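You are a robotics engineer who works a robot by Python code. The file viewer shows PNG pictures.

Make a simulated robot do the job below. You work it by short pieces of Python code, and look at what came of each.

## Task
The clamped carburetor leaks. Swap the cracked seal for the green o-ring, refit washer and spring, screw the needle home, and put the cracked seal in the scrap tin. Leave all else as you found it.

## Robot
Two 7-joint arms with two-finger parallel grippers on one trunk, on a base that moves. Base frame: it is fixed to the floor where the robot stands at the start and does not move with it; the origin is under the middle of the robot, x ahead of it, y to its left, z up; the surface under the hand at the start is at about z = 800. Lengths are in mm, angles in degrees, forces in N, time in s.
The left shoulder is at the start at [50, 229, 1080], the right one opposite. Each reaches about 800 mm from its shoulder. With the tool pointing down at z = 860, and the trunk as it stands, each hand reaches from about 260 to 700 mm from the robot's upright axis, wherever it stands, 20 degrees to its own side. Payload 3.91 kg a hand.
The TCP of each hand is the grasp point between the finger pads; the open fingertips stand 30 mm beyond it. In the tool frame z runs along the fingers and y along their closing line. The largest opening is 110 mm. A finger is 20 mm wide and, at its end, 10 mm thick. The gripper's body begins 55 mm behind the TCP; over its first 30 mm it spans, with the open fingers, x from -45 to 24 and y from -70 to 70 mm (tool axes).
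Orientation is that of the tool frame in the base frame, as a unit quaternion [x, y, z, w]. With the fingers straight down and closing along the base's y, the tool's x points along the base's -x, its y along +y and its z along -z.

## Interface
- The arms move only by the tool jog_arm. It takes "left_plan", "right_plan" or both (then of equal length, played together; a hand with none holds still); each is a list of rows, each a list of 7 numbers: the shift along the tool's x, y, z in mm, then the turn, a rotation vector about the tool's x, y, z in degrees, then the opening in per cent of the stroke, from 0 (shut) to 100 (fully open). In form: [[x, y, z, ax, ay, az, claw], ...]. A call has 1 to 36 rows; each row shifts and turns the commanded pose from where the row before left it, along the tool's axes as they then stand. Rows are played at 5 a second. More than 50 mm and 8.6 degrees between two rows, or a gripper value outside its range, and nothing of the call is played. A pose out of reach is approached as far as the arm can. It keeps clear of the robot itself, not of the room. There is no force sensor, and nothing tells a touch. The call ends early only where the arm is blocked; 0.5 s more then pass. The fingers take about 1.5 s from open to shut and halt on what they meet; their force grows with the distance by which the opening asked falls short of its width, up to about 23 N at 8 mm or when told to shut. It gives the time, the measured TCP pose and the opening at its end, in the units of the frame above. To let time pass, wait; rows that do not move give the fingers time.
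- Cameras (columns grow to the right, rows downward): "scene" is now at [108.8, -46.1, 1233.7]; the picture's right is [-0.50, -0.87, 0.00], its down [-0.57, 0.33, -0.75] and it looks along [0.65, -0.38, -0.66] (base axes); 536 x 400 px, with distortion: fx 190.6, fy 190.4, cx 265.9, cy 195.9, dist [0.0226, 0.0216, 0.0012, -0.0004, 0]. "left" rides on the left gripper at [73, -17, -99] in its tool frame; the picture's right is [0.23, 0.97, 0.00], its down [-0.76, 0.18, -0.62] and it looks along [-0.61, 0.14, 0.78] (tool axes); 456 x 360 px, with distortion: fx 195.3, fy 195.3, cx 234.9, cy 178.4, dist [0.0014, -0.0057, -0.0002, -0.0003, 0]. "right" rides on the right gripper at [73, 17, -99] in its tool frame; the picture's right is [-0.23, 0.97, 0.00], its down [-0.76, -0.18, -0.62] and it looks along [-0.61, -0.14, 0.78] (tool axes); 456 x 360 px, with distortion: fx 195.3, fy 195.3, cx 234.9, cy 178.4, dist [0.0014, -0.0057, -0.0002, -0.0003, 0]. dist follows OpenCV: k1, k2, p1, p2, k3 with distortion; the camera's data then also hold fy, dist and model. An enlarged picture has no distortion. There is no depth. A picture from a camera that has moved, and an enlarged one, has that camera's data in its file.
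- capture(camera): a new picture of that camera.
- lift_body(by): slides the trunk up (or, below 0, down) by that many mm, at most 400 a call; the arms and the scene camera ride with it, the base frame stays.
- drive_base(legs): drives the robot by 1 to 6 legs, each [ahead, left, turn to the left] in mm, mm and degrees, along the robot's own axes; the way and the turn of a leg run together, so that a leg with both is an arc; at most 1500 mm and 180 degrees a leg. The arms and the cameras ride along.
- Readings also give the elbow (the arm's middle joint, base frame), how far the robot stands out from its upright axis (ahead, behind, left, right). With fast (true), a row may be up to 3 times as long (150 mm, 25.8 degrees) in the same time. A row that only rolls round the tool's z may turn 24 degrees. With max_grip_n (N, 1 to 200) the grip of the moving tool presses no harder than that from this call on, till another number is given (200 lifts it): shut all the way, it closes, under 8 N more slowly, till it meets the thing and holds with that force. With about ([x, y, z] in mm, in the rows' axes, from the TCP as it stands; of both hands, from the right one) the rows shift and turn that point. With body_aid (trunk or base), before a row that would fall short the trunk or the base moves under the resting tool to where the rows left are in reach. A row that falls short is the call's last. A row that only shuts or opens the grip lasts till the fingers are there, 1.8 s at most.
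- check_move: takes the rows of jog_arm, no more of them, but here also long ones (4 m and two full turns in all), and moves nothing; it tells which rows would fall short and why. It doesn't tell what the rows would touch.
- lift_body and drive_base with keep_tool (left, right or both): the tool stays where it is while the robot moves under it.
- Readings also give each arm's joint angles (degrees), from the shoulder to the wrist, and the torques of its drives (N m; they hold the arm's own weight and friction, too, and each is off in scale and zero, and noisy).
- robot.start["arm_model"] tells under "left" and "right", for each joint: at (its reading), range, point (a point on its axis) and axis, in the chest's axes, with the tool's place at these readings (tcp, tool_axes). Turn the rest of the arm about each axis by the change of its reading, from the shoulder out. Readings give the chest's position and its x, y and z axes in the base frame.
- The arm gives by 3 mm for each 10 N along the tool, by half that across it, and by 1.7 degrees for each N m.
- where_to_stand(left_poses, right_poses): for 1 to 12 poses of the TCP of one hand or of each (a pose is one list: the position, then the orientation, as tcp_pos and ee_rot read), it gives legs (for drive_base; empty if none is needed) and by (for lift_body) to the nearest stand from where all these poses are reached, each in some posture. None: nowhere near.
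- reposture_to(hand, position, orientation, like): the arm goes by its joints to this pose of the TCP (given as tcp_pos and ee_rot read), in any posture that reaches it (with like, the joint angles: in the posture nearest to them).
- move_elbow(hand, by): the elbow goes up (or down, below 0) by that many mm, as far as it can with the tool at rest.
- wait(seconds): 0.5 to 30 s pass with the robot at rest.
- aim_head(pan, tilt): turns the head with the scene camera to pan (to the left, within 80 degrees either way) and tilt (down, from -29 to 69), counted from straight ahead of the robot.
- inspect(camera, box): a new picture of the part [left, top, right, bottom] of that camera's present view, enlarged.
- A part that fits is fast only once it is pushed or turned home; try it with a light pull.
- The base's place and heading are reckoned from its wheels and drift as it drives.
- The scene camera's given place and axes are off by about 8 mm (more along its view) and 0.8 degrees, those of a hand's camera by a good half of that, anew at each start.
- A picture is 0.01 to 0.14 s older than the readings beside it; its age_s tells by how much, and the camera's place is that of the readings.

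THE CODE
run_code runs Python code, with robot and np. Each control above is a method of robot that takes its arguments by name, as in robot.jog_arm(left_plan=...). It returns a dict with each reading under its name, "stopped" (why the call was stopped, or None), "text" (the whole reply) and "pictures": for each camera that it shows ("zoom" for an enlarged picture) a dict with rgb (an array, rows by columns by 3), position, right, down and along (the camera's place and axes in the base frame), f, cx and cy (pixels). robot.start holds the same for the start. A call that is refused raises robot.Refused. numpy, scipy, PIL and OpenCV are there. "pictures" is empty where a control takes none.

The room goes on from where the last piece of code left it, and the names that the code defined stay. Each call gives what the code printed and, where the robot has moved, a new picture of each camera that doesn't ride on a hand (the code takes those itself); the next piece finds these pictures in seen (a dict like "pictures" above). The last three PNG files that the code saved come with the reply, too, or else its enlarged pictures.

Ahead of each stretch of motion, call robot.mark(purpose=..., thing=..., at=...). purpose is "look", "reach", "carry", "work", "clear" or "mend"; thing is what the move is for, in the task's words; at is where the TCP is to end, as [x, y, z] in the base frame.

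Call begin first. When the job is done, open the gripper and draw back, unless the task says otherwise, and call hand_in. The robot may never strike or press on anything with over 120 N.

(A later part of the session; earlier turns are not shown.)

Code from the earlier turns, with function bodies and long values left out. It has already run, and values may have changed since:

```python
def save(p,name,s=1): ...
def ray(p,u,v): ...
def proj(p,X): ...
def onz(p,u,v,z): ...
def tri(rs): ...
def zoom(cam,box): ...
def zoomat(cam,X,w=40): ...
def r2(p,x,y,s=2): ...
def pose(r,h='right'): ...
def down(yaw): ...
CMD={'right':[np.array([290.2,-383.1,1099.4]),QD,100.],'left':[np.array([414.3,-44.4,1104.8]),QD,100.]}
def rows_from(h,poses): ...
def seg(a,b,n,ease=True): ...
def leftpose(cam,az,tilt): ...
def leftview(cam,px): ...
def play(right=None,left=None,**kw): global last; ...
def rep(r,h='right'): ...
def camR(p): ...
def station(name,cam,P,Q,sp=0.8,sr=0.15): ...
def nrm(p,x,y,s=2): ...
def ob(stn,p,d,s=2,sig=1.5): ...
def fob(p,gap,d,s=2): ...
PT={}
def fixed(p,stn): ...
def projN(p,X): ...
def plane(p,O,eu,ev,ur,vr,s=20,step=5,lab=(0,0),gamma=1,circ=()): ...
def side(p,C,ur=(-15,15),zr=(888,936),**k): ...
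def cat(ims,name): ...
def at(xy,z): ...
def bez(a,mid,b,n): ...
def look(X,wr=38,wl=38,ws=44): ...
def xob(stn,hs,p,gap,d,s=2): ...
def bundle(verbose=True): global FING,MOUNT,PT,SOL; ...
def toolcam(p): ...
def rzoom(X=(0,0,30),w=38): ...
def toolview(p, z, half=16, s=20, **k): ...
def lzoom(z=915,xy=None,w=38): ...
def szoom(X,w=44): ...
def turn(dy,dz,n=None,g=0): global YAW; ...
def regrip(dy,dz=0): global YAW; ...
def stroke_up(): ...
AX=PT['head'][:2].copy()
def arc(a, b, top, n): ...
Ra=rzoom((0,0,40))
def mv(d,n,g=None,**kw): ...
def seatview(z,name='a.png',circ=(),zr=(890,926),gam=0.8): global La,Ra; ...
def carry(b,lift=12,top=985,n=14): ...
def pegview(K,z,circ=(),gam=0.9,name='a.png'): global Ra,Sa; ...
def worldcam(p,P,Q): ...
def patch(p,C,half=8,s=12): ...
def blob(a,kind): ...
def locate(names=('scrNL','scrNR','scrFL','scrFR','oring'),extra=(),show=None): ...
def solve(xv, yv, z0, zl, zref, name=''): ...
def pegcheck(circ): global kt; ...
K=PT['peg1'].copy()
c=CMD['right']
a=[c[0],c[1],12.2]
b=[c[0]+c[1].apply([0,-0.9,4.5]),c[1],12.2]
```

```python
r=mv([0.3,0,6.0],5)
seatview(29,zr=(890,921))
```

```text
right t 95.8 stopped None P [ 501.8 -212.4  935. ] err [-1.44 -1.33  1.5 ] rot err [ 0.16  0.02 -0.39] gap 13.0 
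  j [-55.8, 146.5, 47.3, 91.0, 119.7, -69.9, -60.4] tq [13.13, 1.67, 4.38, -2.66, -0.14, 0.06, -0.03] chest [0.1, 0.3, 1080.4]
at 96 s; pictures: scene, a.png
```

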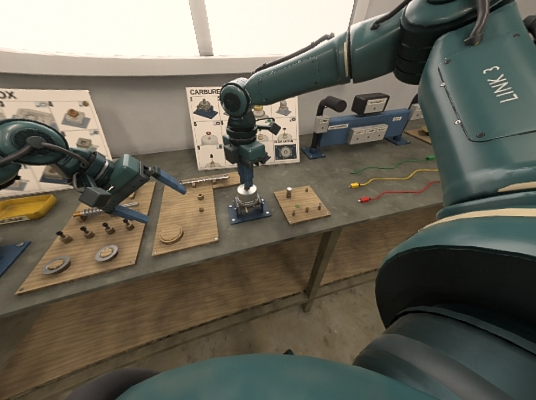

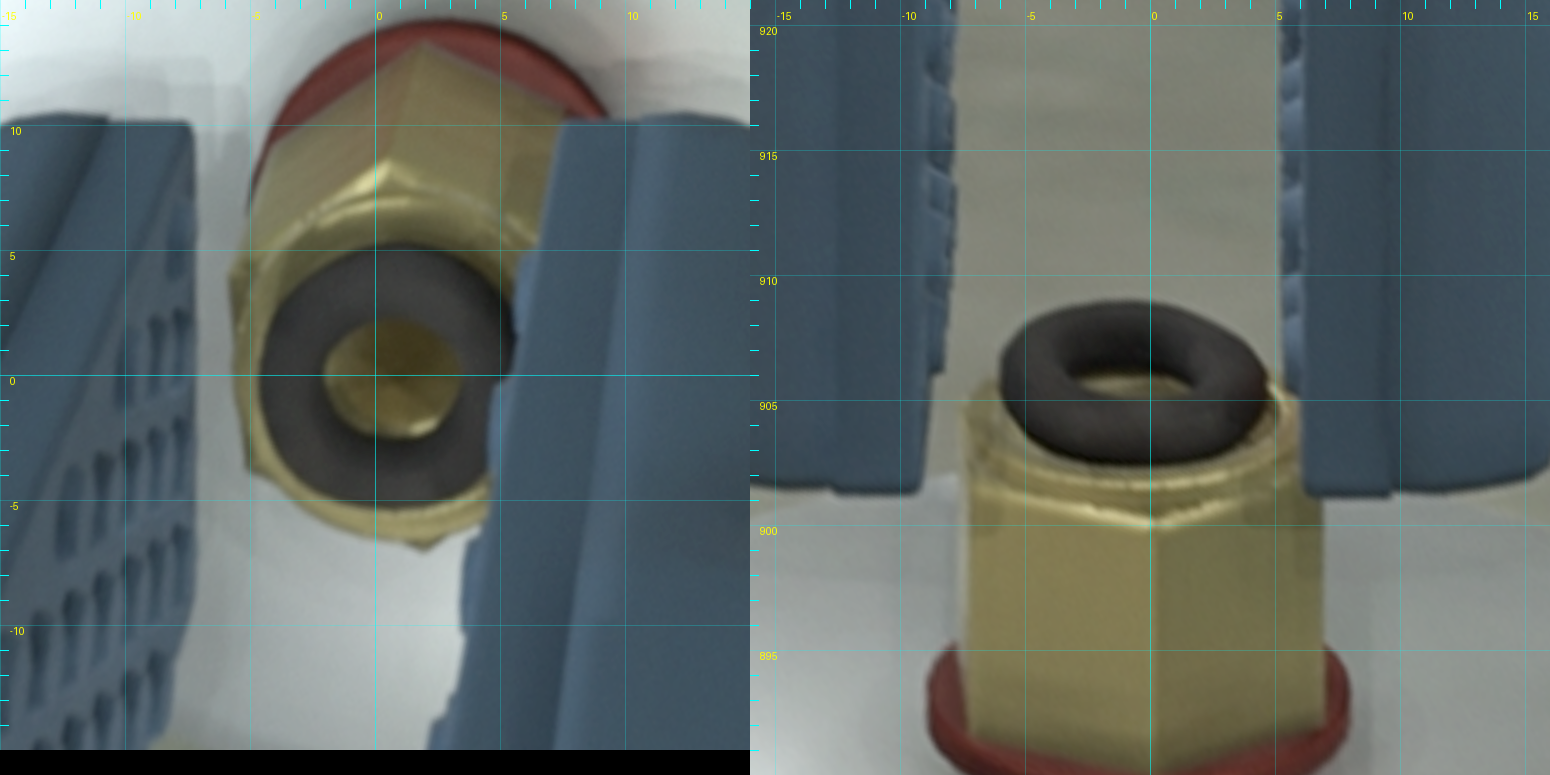

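```python
c=CMD['right']; a=[c[0]+c[1].apply([0,1.0,-0.3]),c[1],c[2]]; b=[c[0]+c[1].apply([0,1.0,1.2]),c[1],c[2]]
r=play(right=[a,a]+seg(a,b,2))
seatview(29,zr=(890,921))
```

```text
right t 96.8 stopped None P [ 503.  -212.3  935.4] err [ 0.74 -1.02  3.1 ] rot err [ 0.27 -0.22 -0.23] gap 12.7 
  j [-55.6, 146.3, 47.2, 91.5, 119.5, -69.6, -60.1] tq [12.04, 0.57, 3.39, -1.88, -0.14, -0.1, -0.02] chest [0.1, 0.4, 1080.4]
at 97 s; pictures: scene, a.png
```

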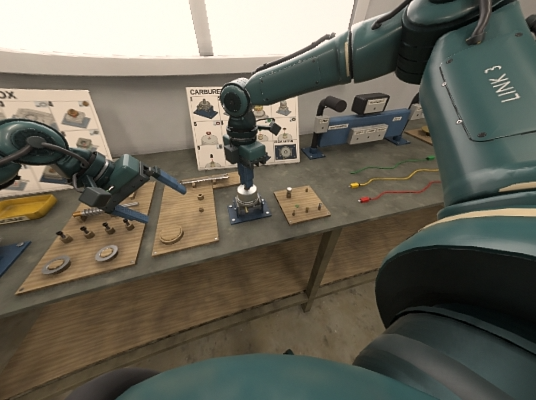

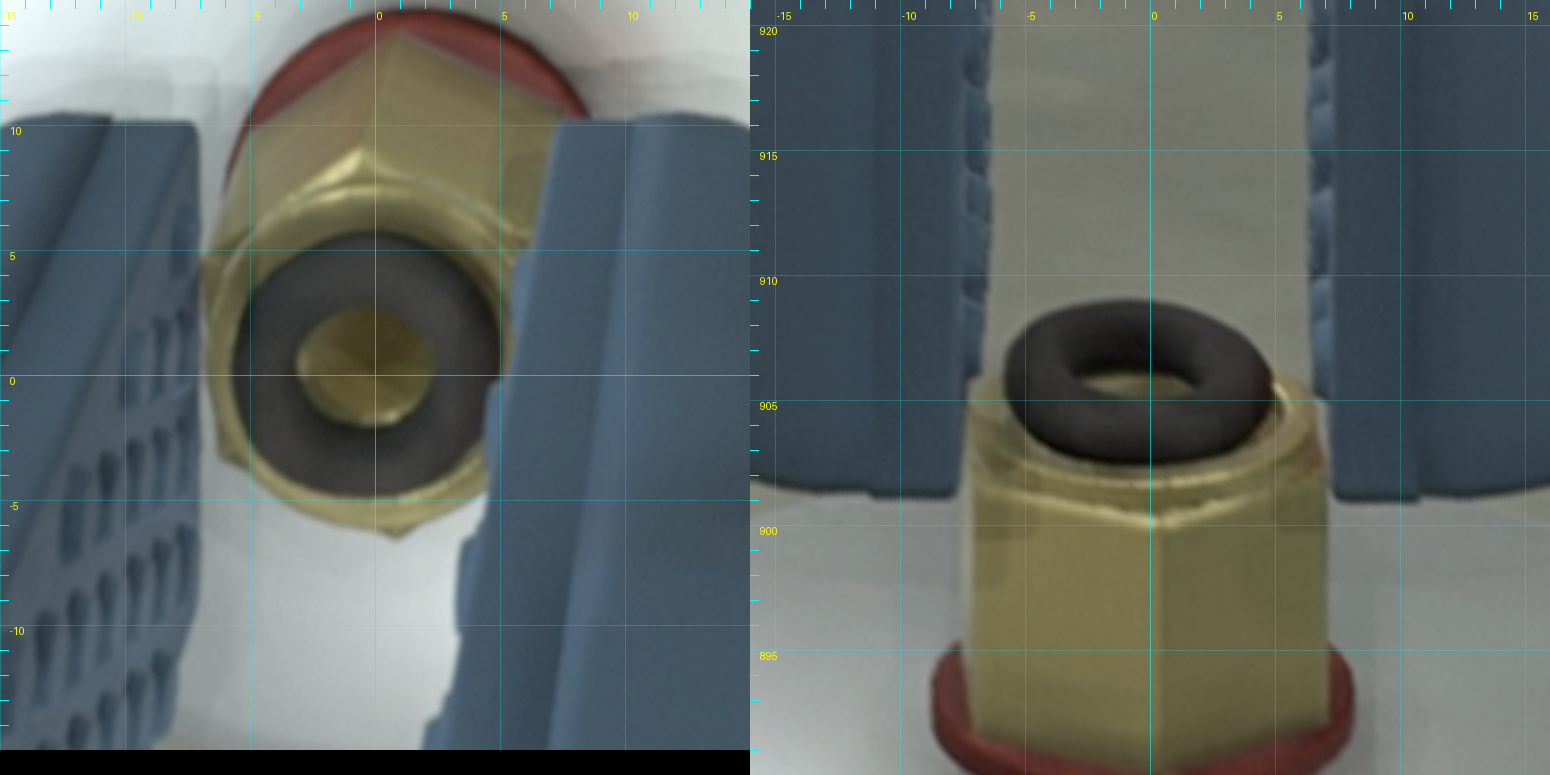

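```python
c=CMD['right']
r=play(right=[[c[0],c[1],0]],max_grip_n=7.5)
seatview(29,zr=(890,921))
```

```text
right t 97.6 stopped None P [ 502.6 -212.2  935.4] err [ 0.34 -0.92  3.1 ] rot err [ 0.02 -0.16 -0.23] gap 10.2 
  j [-55.6, 146.5, 47.1, 91.5, 119.5, -69.8, -60.0] tq [12.16, 1.43, 4.19, -2.62, -0.02, 0.12, -0.08] chest [-0.0, 0.3, 1080.4]
at 98 s; pictures: scene, a.png
```

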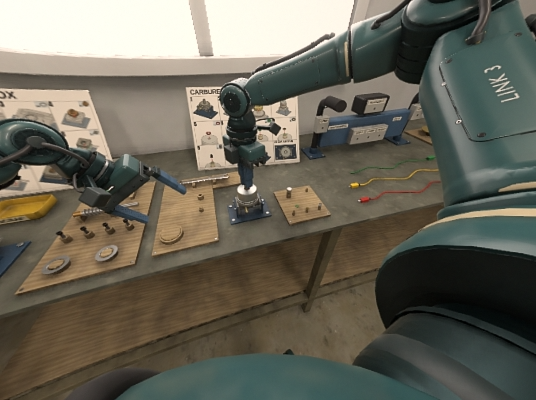

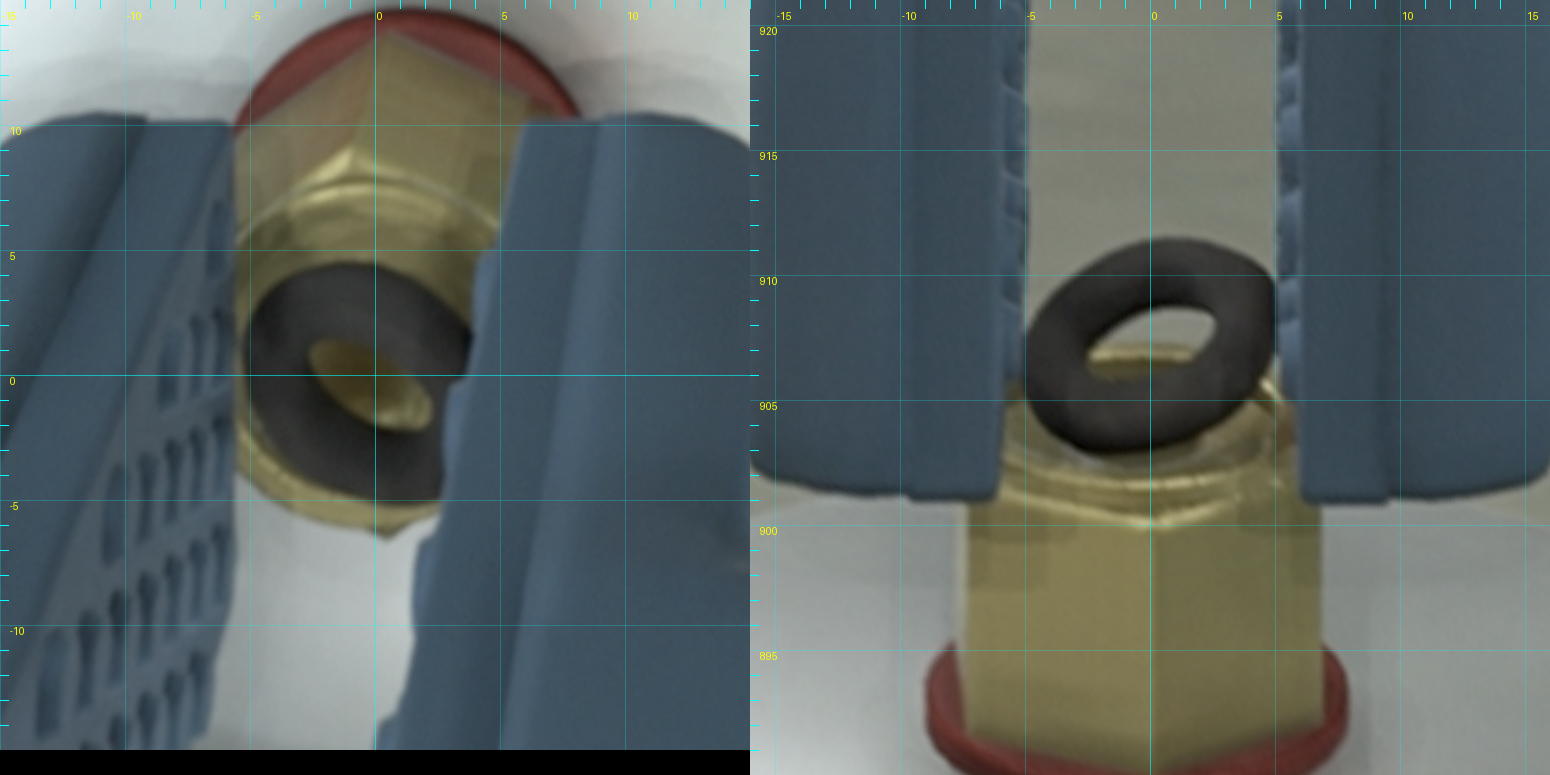

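```python
robot.mark(purpose='carry',thing='cracked seal',at=list(at(K,853)))
r=mv([0,0,-13],6)
seatview(27.5,zr=(890,925))
```

```text
right t 99.2 stopped None P [ 502.6 -212.5  946.9] err [ 0.34 -1.22  1.6 ] rot err [-0.   -0.   -0.23] gap 10.1 
  j [-54.6, 146.2, 47.5, 91.1, 120.2, -71.2, -60.6] tq [14.09, 1.32, 5.33, -3.2, 0.09, -0.02, -0.12] chest [0.3, 0.2, 1080.4]
at 99 s; pictures: scene, a.png
```

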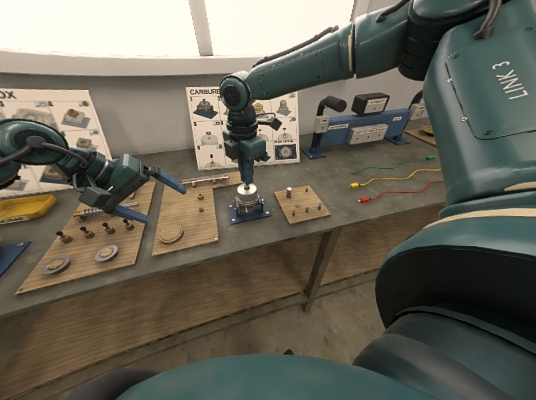

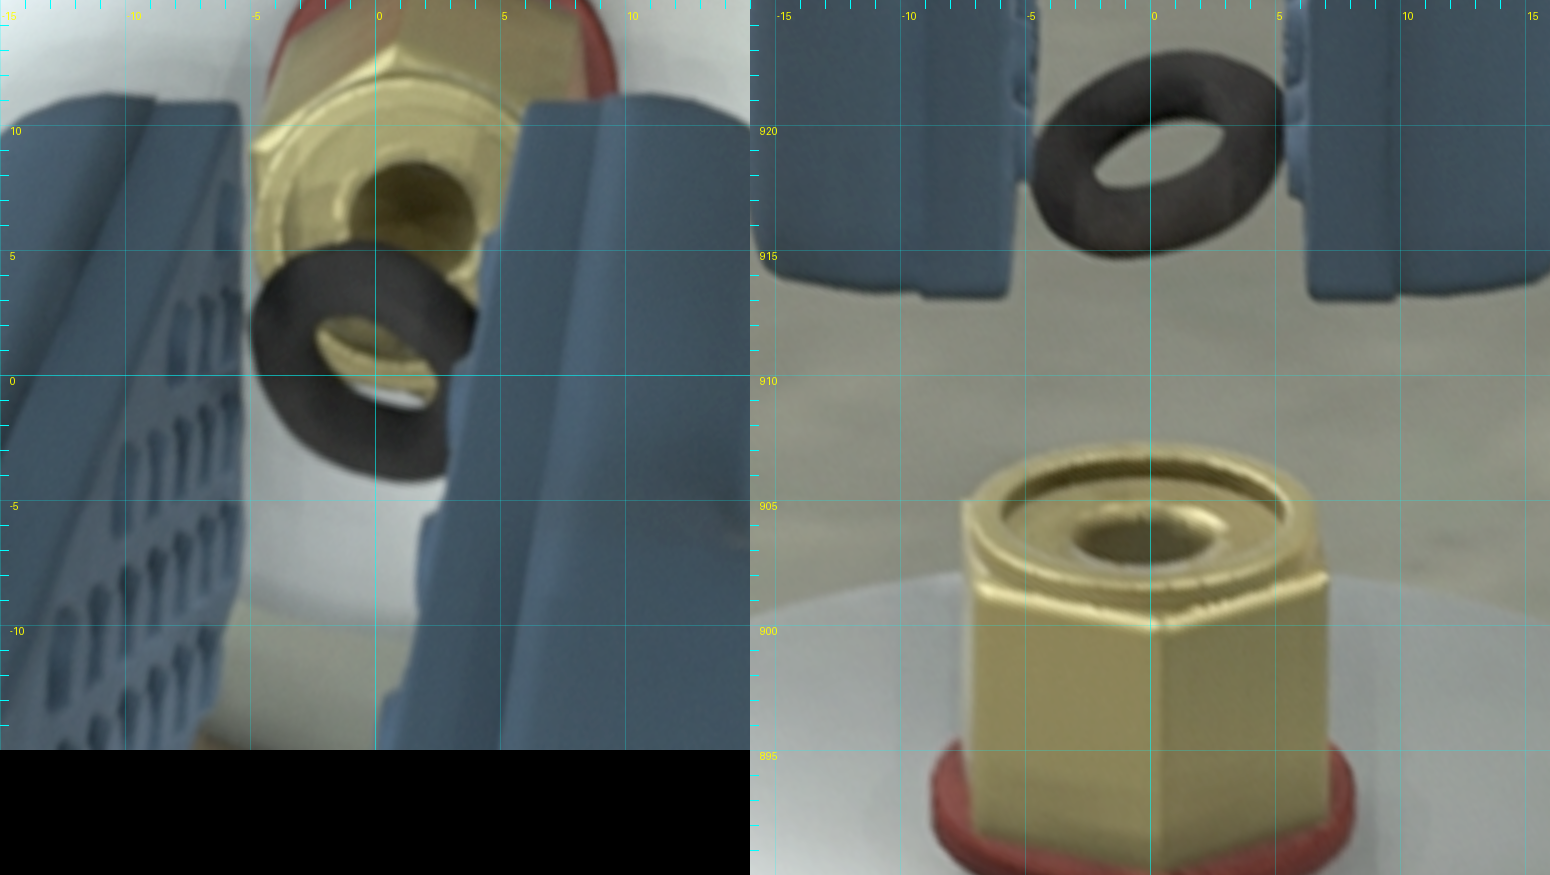

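```python
q=down(135); YAW=135; W=np.array([0.25,0.1,27.9])
tgt=at(K,K[2]+7)-q.apply(W)+[1.0,0.7,0.5]
r=play(right=arc(CMD['right'],[tgt,q,0],975,15))
pegcheck([(W,5.45)])
```

```text
right t 102.7 stopped None P [ 415.6 -316.4  859.6] err [-0.53  1.12 -0.65] rot err [ 0.19  0.17 -0.43] gap 10.1 
  j [-51.3, 123.0, 35.2, 111.3, 102.7, -64.1, -93.0] tq [10.34, 3.35, 5.56, -0.83, -0.07, 0.12, -0.01] chest [-0.4, -1.1, 1079.0]
scrNL no (np.float64(6.9), np.float64(2.22))
locate ['scrNR', 'scrFL', 'oring'] dx [-0.54  0.73  0.2  -0.    0.   -0.5 ] sd [0.15 0.18 0.23] res [-0.02  0.41 -0.08 -0.08  0.11 -0.32]
peg in tool [ 0.95  1.43 35.6 ]
at 103 s; pictures: scene, a.png
```

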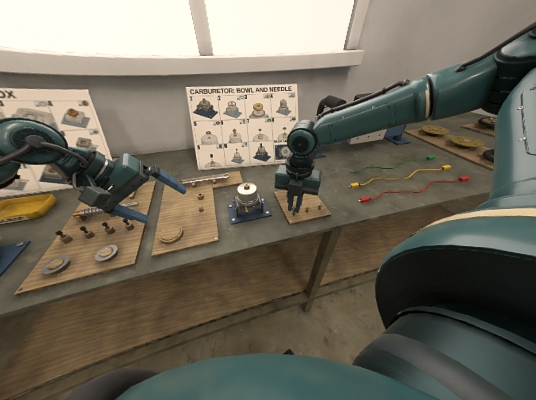

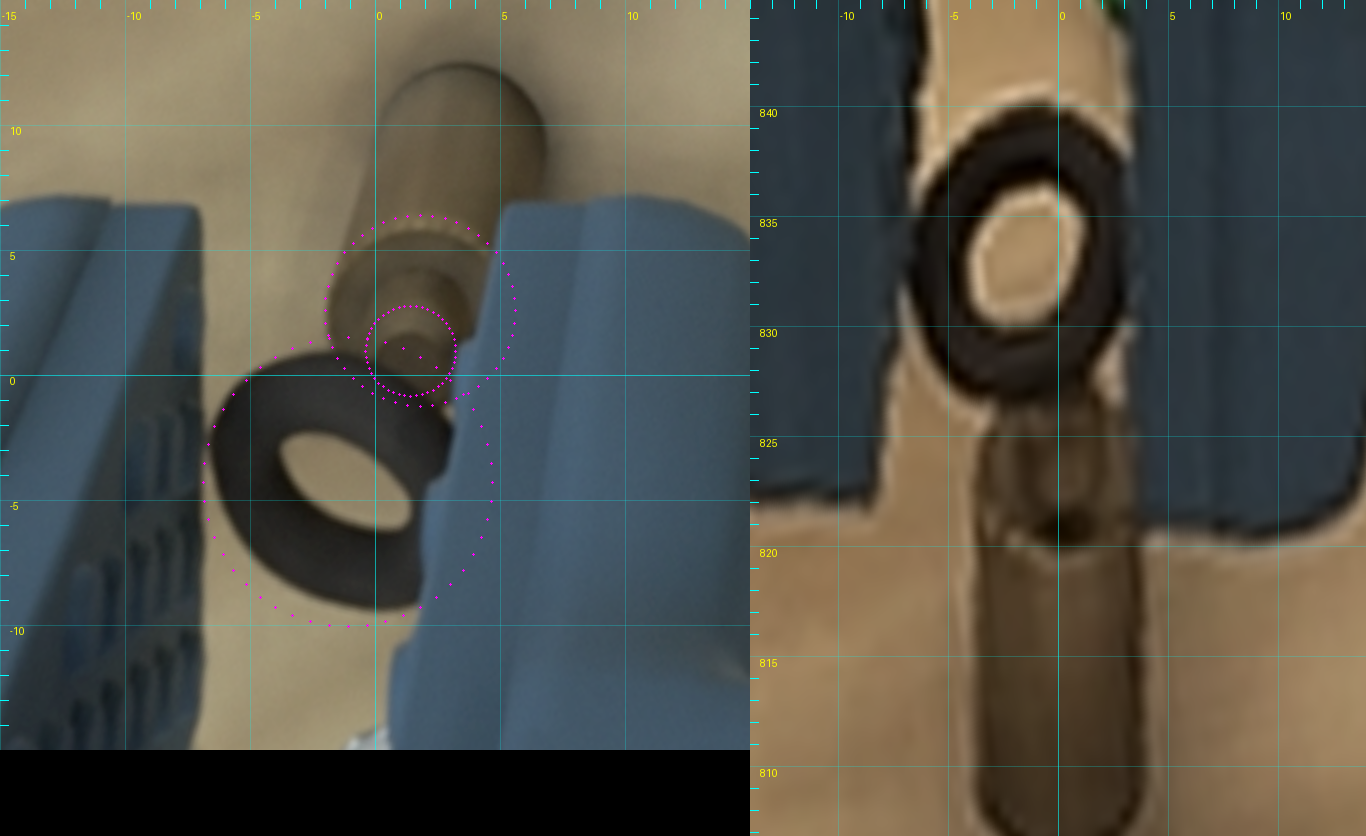

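```python
r=mv([0.6,1.2,5.2],4)
pegcheck([(W,5.45)])
```

```text
right t 103.8 stopped None P [ 414.  -318.6  855.3] err [-1.7   0.19  0.25] rot err [ 0.19  0.17 -0.54] gap 10.1 
  j [-51.8, 122.7, 34.8, 111.4, 102.1, -63.5, -93.0] tq [9.8, 4.32, 5.15, -1.77, -0.08, 0.04, -0.04] chest [-0.4, -0.9, 1079.1]
scrNL no (np.float64(1.9), np.float64(0.52))
locate ['scrNR', 'scrFL', 'oring'] dx [-1.45  0.33  0.21 -0.   -0.02 -0.54] sd [0.14 0.16 0.22] res [-0.04  0.45 -0.12 -0.04  0.23 -0.41]
peg in tool [ 0.68 -0.69 30.41]
at 104 s; pictures: scene, a.png
```

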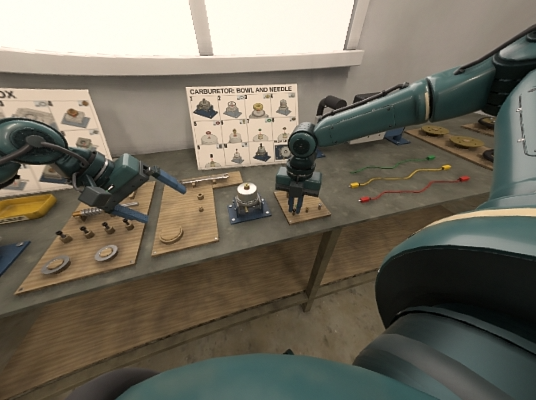

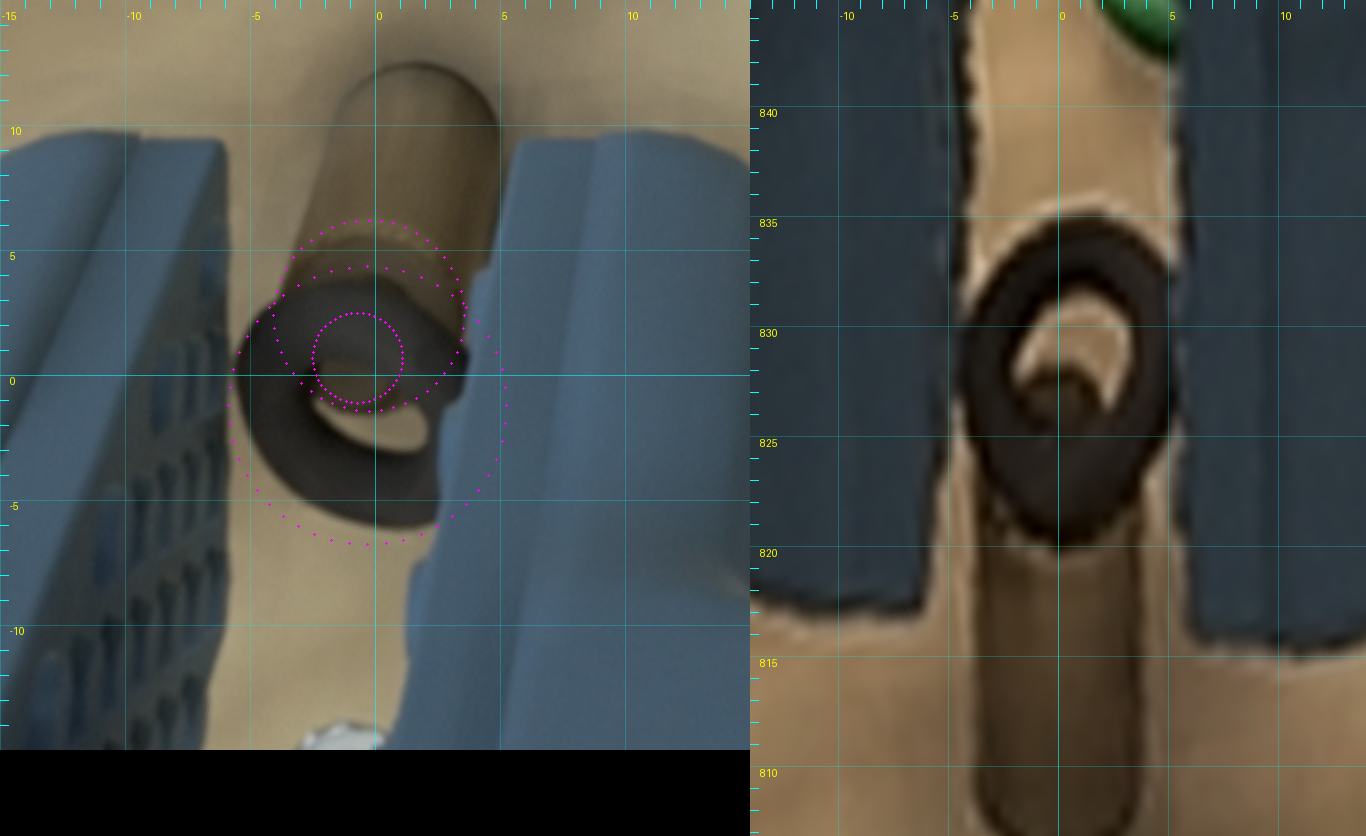

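```python
c=CMD['right']; a=[c[0]+c[1].apply([0.3,-0.45,0.8]),c[1],0]; b=[c[0]+c[1].apply([0.3,-0.45,3.8]),c[1],0]
r=play(right=[a]+seg(a,b,3))
pegcheck([(W,5.45)])
```

```text
right t 104.7 stopped None P [ 416.3 -318.1  853.5] err [0.07 0.59 2.25] rot err [ 0.19  0.17 -0.54] gap 10.2 
  j [-52.3, 123.0, 34.9, 110.9, 102.1, -63.2, -93.1] tq [9.05, 4.08, 4.65, -2.26, -0.28, 0.41, -0.11] chest [-0.7, -0.8, 1079.1]
scrNL no (np.float64(8.8), np.float64(2.58))
locate ['scrNR', 'scrFL', 'oring'] dx [-0.97  0.29  1.87 -0.04 -0.01 -0.53] sd [0.13 0.15 0.22] res [ 0.02  0.41 -0.11 -0.09  0.14 -0.29]
peg in tool [ 0.01  0.06 28.27]
at 105 s; pictures: scene, a.png
```

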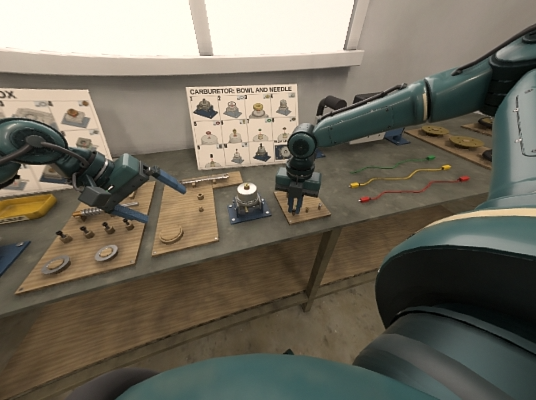

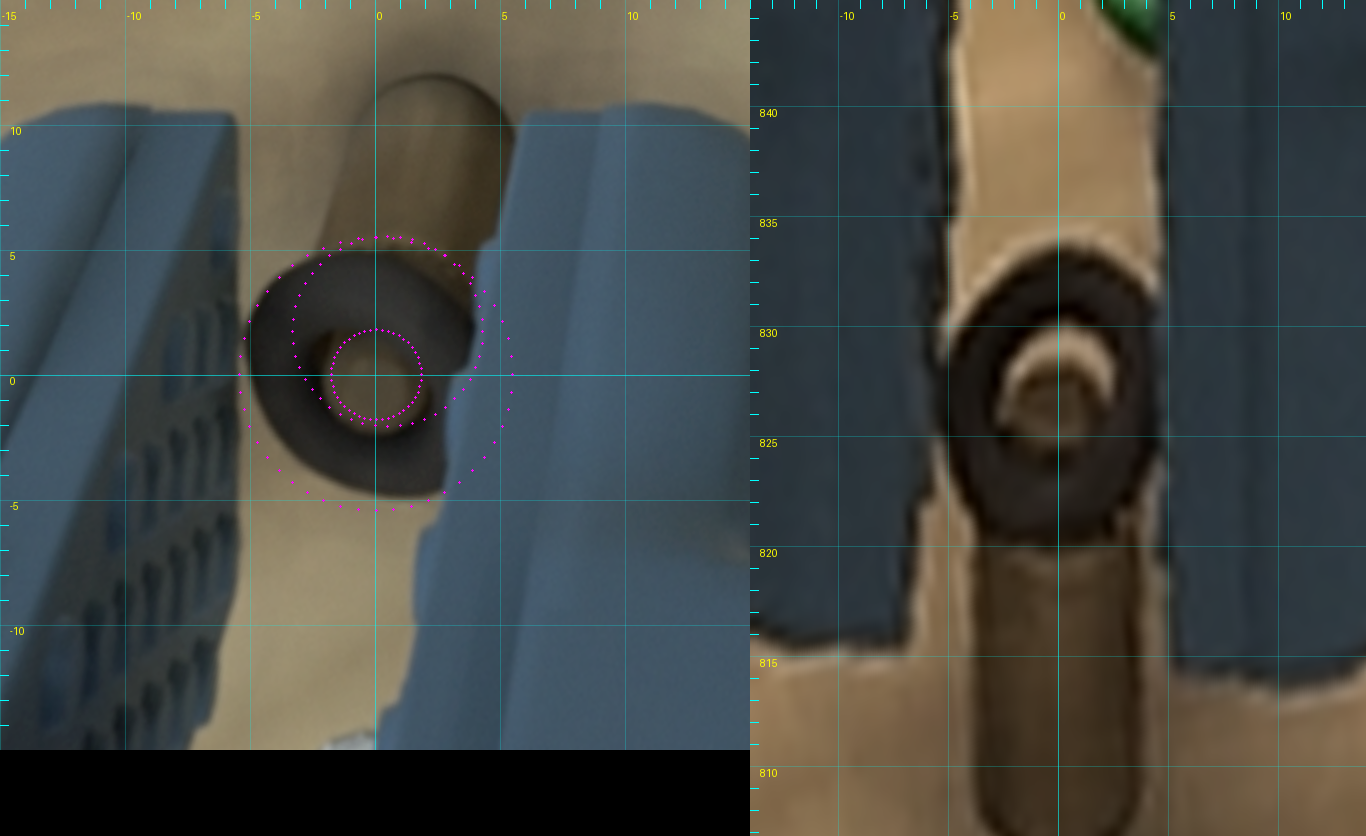

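```python
c=CMD['right']
robot.mark(purpose='clear',thing='cracked seal',at=list(c[0]+[0,0,14]))
p2=[c[0],c[1],15]; p3=[c[0]+[0,0,14],c[1],15]
r=play(right=[p2]+seg(p2,p3,3))
P,Q=locate(); kt=Q.inv().apply(K-P); print('peg in tool',kt)
pegview(K,kt[2]+1.5,circ=[(kt+[0,0,1.5],5.45)],name='b.png')
O=PT['oring'].copy()
robot.mark(purpose='reach',thing='green o-ring',at=list(at(O,838.3)))
ps=bez(CMD['right'],at(O+[0.8,0,0],872),[at(O+[0.8,0,0],846),down(135),15],7)
r=play(right=ps)
P,Q=locate(); kt=Q.inv().apply(O-P); print('ring in tool',kt)
pegview(O+[0,0,10],kt[2],circ=[(kt,5.45)])
```

```text
right t 106.0 stopped None P [ 415.7 -317.8  865.2] err [-0.53  0.89 -0.05] rot err [ 0.3   0.12 -0.54] gap 16.3 
  j [-50.8, 122.8, 35.2, 111.1, 103.2, -64.6, -93.4] tq [10.76, 3.51, 5.57, -1.47, 0.04, -0.03, -0.12] chest [-0.3, -0.9, 1079.1]
locate ['scrNL', 'scrNR', 'scrFL', 'oring'] dx [ 0.14  0.88 -1.11  0.08  0.07 -0.54] sd [0.13 0.13 0.12] res [-0.46  0.31 -0.06  0.36  0.01  0.02  0.38 -0.65]
peg in tool [-0.26  1.28 39.29]
right t 107.8 stopped None P [ 439.6 -349.2  845.4] err [-0.55 -0.33 -0.6 ] rot err [ 0.24  0.27 -0.43] gap 16.3 
  j [-53.9, 123.9, 33.0, 103.2, 105.2, -61.7, -101.0] tq [10.91, 3.76, 5.45, -1.59, -0.12, 0.07, -0.04] chest [-1.0, -0.6, 1080.3]
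scrNL no (np.float64(6.9), np.float64(1.52))
locate ['scrNR', 'scrFL', 'oring'] dx [-0.88  0.55 -0.48  0.    0.06 -0.51] sd [0.13 0.14 0.11] res [-0.23  0.23 -0.1  -0.39  0.38  0.21]
ring in tool [ 0.47  0.3  35.56]
at 108 s; pictures: scene, b.png, a.png
```

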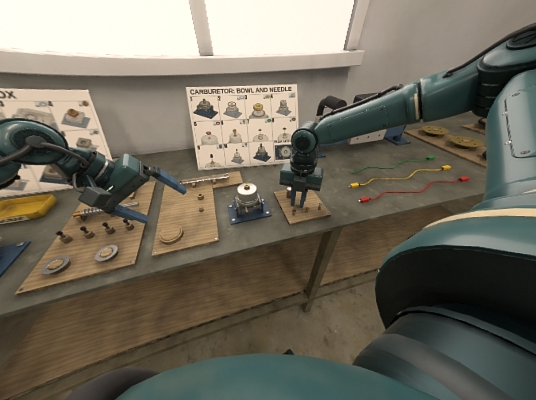

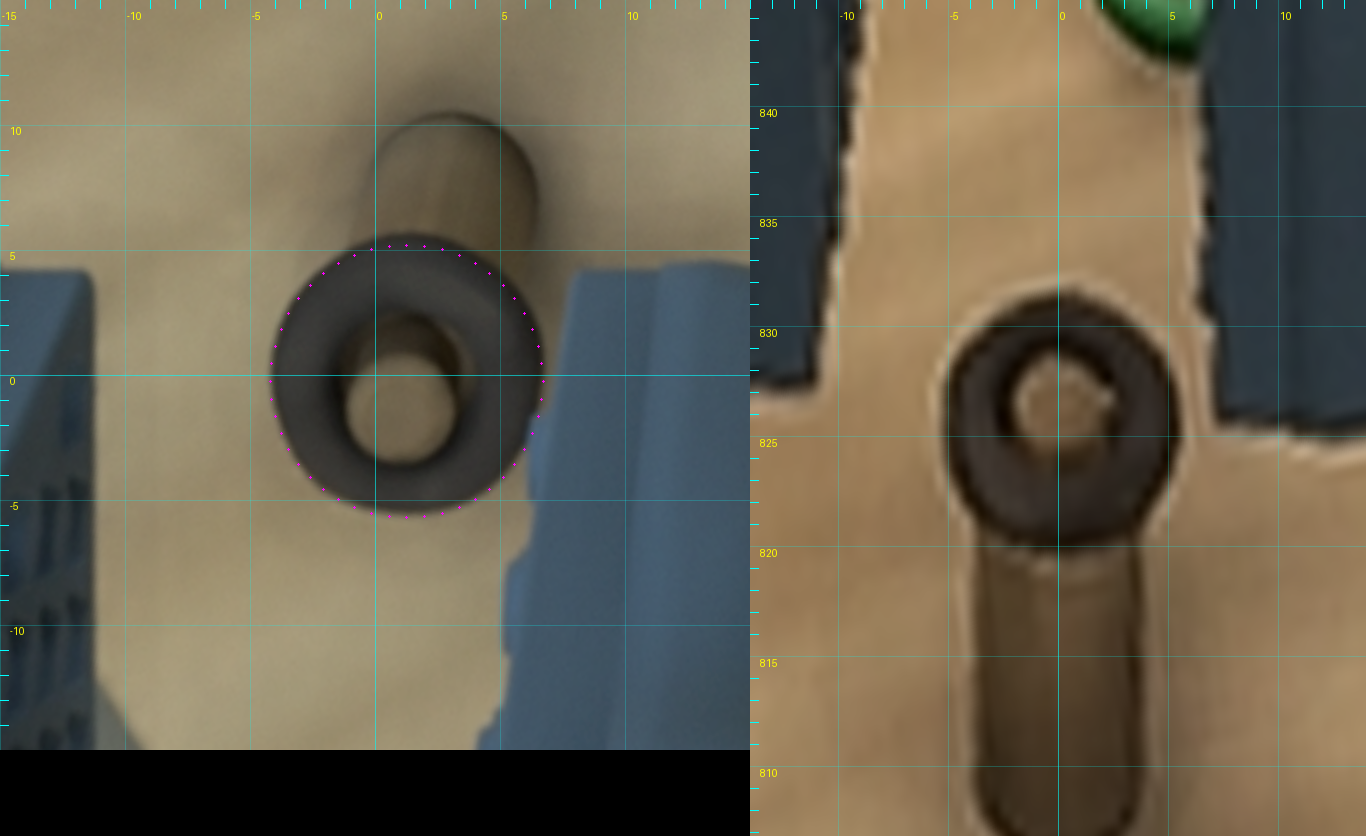

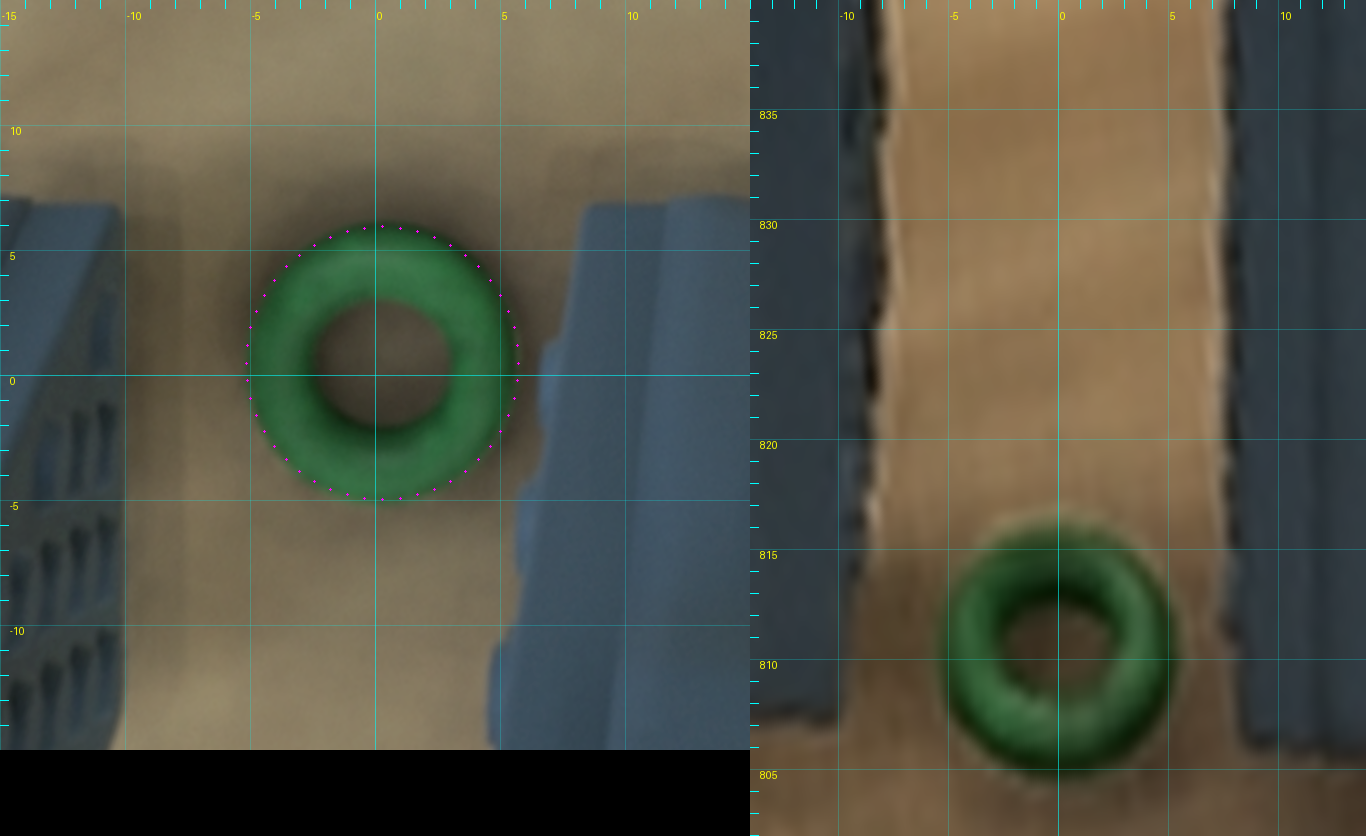

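```python
r=mv([0.3,0.1,7.9],5)
P,Q=locate(); kt=Q.inv().apply(O-P); print('ring in tool',kt)
pegview(O+[0,0,10],kt[2],circ=[(kt,5.45)])
```

```text
right t 109.1 stopped None P [ 440.5 -348.1  838.5] err [0.21 1.05 0.4 ] rot err [ 0.19  0.17 -0.54] gap 16.4 
  j [-54.9, 124.2, 33.0, 102.9, 104.8, -60.8, -100.9] tq [10.0, 4.1, 5.22, -1.92, -0.02, 0.24, -0.12] chest [-1.1, -0.6, 1080.3]
scrNL no (np.float64(6.9), np.float64(1.56))
locate ['scrNR', 'scrFL', 'oring'] dx [-0.55  0.33  0.81 -0.01  0.02 -0.51] sd [0.12 0.12 0.11] res [-0.2   0.31 -0.19 -0.29  0.44  0.03]
ring in tool [-0.24  0.3  28.95]
at 109 s; pictures: scene, a.png
```

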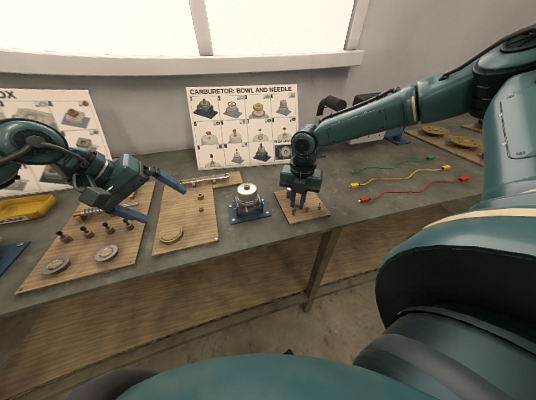

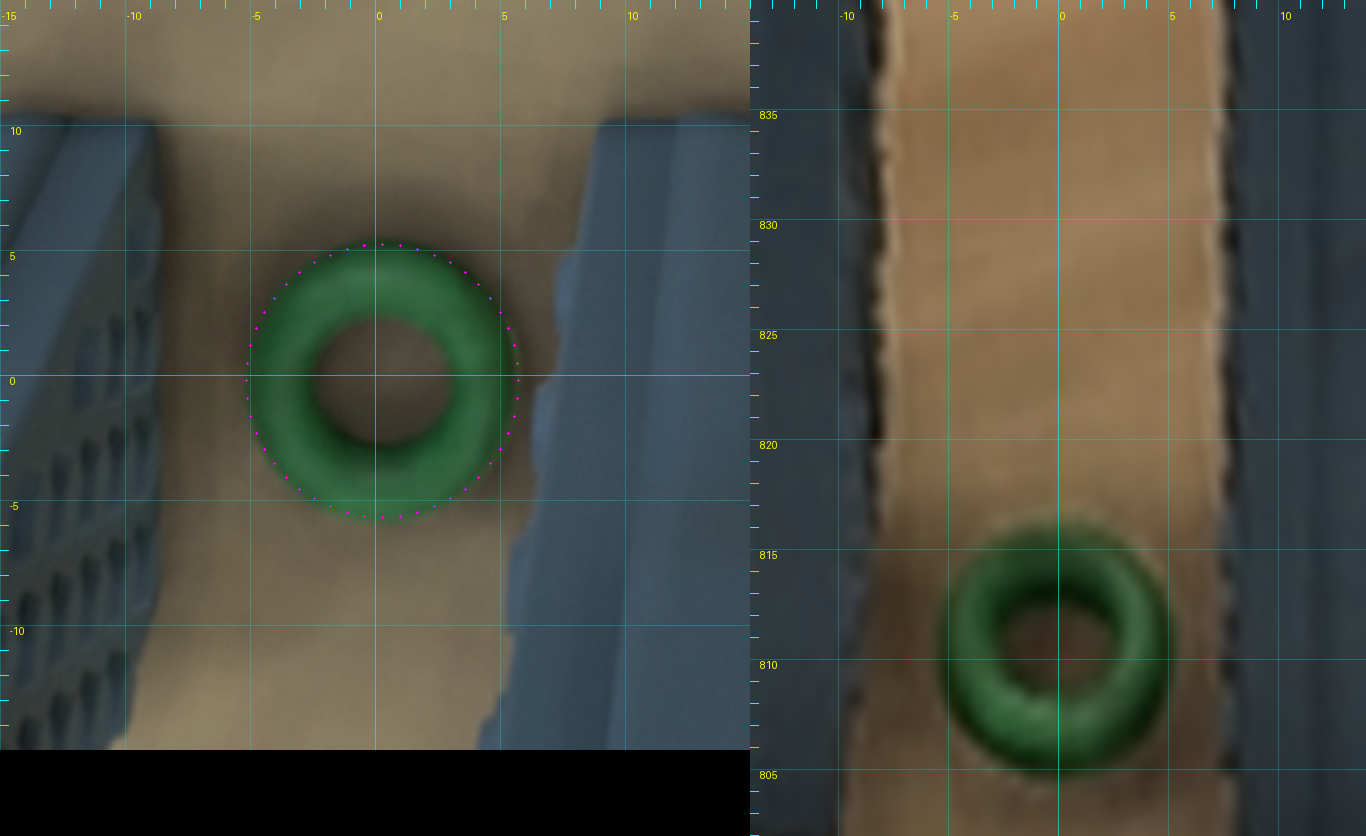

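```python
c=CMD['right']
r=play(right=[[c[0],c[1],0]],max_grip_n=6)
pegview(O+[0,0,10],28.95,circ=[((-0.24,0,28.95),5.45)])
```

```text
right t 110.1 stopped None P [ 440.5 -348.1  838.5] err [0.21 1.05 0.4 ] rot err [ 0.19  0.17 -0.54] gap 10.3 
  j [-54.8, 124.2, 33.0, 103.0, 104.8, -60.8, -100.9] tq [11.31, 3.52, 5.37, -1.73, -0.02, 0.04, -0.09] chest [-1.0, -0.7, 1080.3]
at 110 s; pictures: scene, a.png
```

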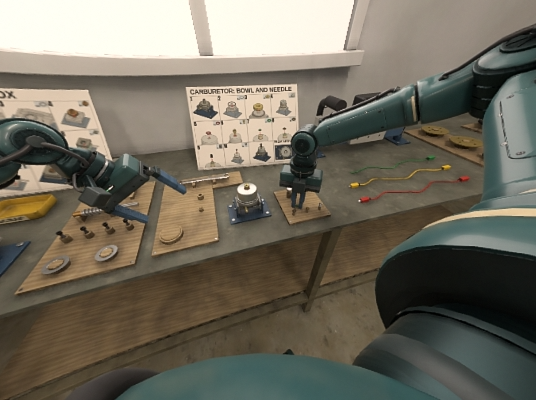

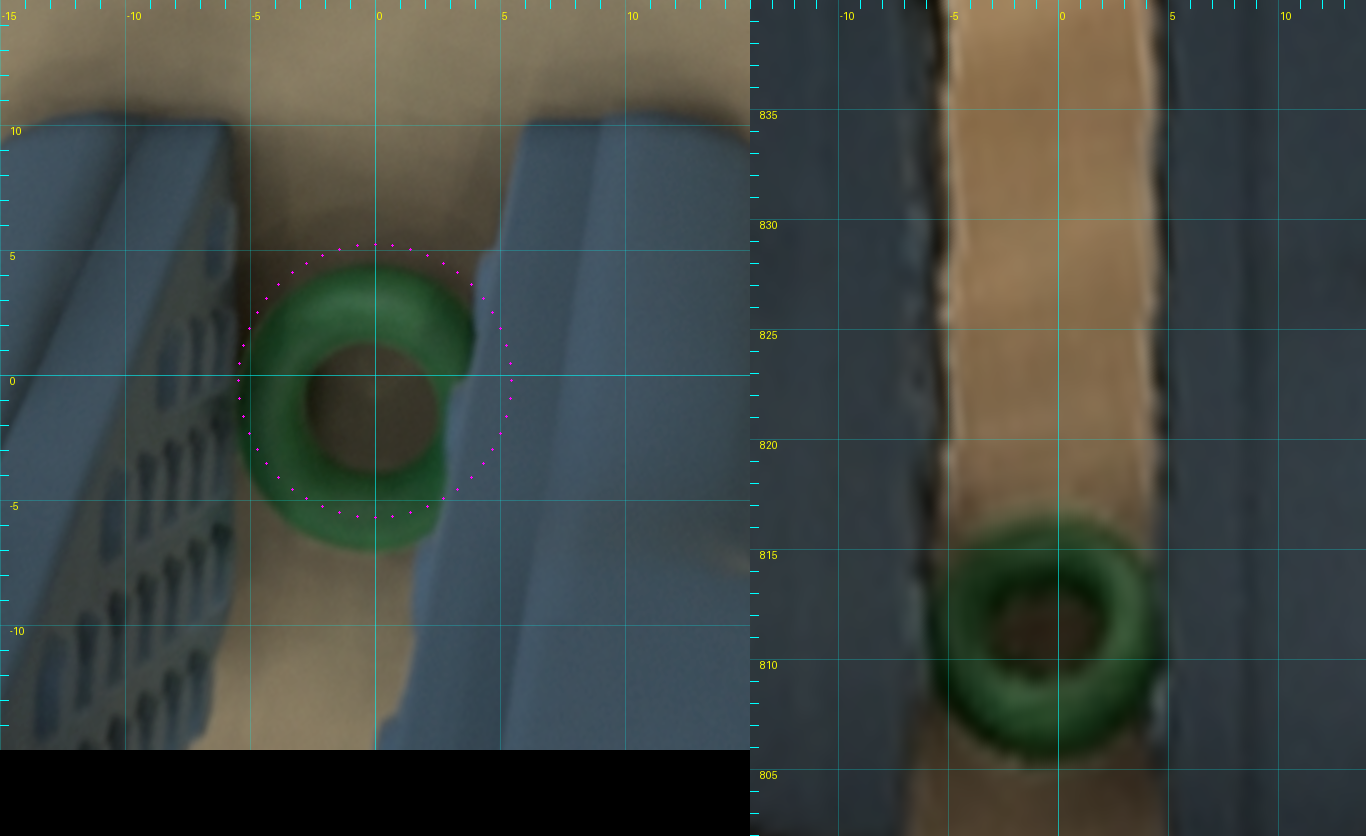

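```python
q=down(102); YAW=102; W=np.array([-0.7,0,27.95])
robot.mark(purpose='carry',thing='green o-ring',at=list(at(AX,935)))
tgt=at([502.2,-210.9],941.5)-q.apply([W[0],W[1],0])
r=play(right=carry([tgt,q,0],lift=14,top=995,n=14))
seatview(28,zr=(890,921))
```

```text
right t 114.0 stopped None P [ 502.6 -212.7  941.6] err [ 0.25 -1.12  0.1 ] rot err [ 0.16  0.02 -0.23] gap 10.2 
  j [-54.1, 147.1, 45.6, 91.3, 121.3, -69.5, -61.0] tq [14.22, 1.39, 5.33, -2.95, -0.04, -0.06, -0.11] chest [0.3, -1.0, 1081.2]
at 114 s; pictures: scene, a.png
```

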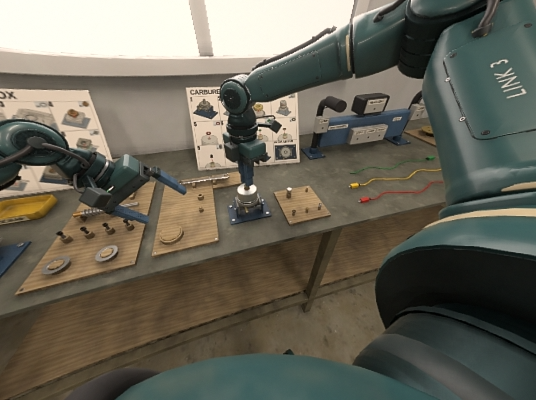

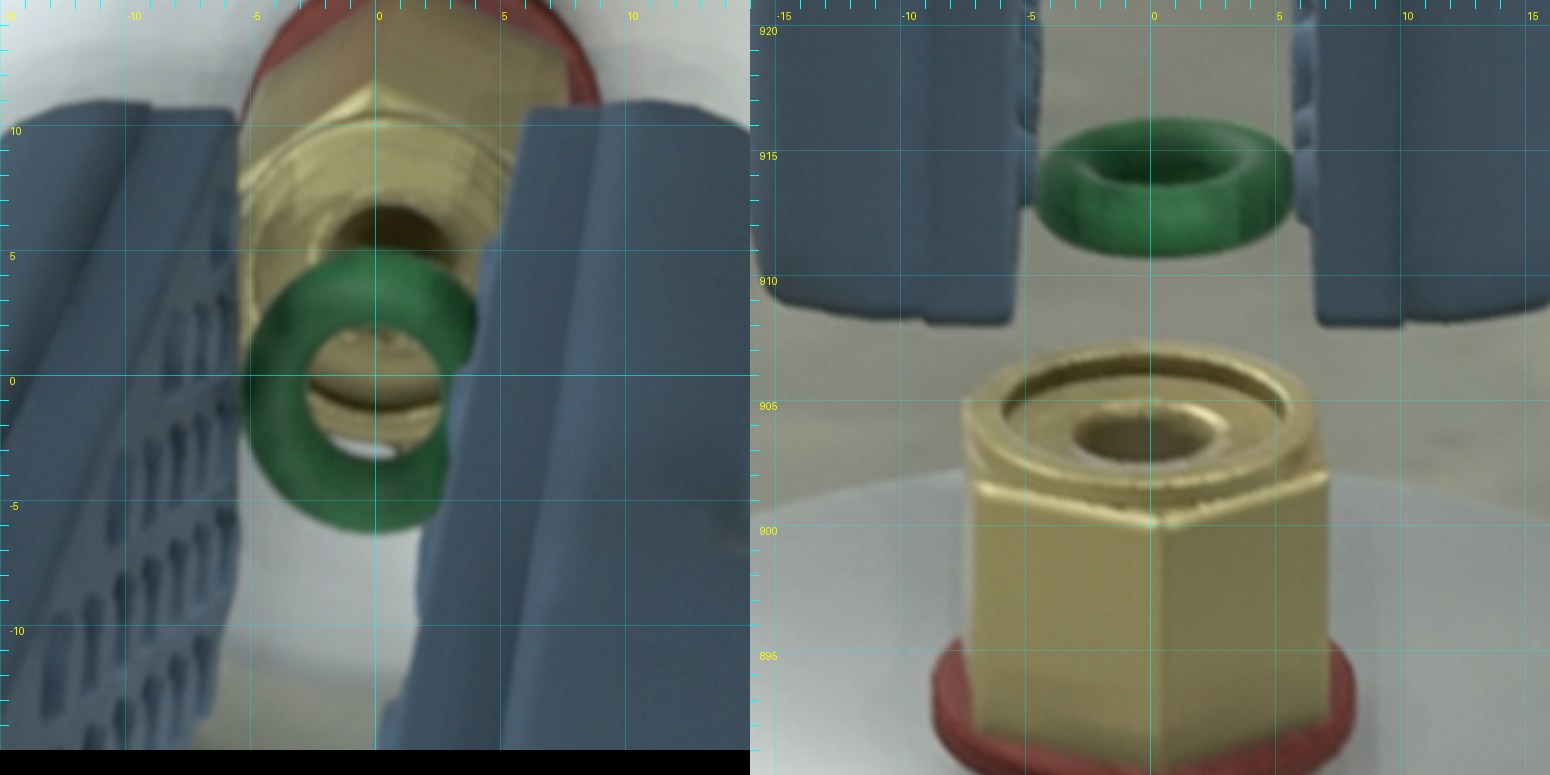

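```python
X=solve(3.75,0.45,28,907.95,904.5,'rim')
# ring: its apparent height in the left view depends on its offset from the axis
for ex in (-0.7,): 
    zr_=913.5+(X[0]-ex)*0.375; print('ring z',zr_,'tool z',30+(X[2]-30+904.5)-zr_)
cat([toolview(Ra,X[2],s=30,half=12,circ=[(X,6.9),(X,5.7),(X+[0,0,1],2.7)],gamma=0.8),toolview(Ra,28,s=30,half=12,circ=[((-0.6,0.05,28),5.45),((-0.6,0.05,28),2.85)],gamma=0.8)],'a.png')
```

```text
rim in tool [-1.18 -0.86 36.78] tip z 911.28
ring z 913.3197322047087 tool z 27.95687458026464
at 114 s; pictures: a.png
```

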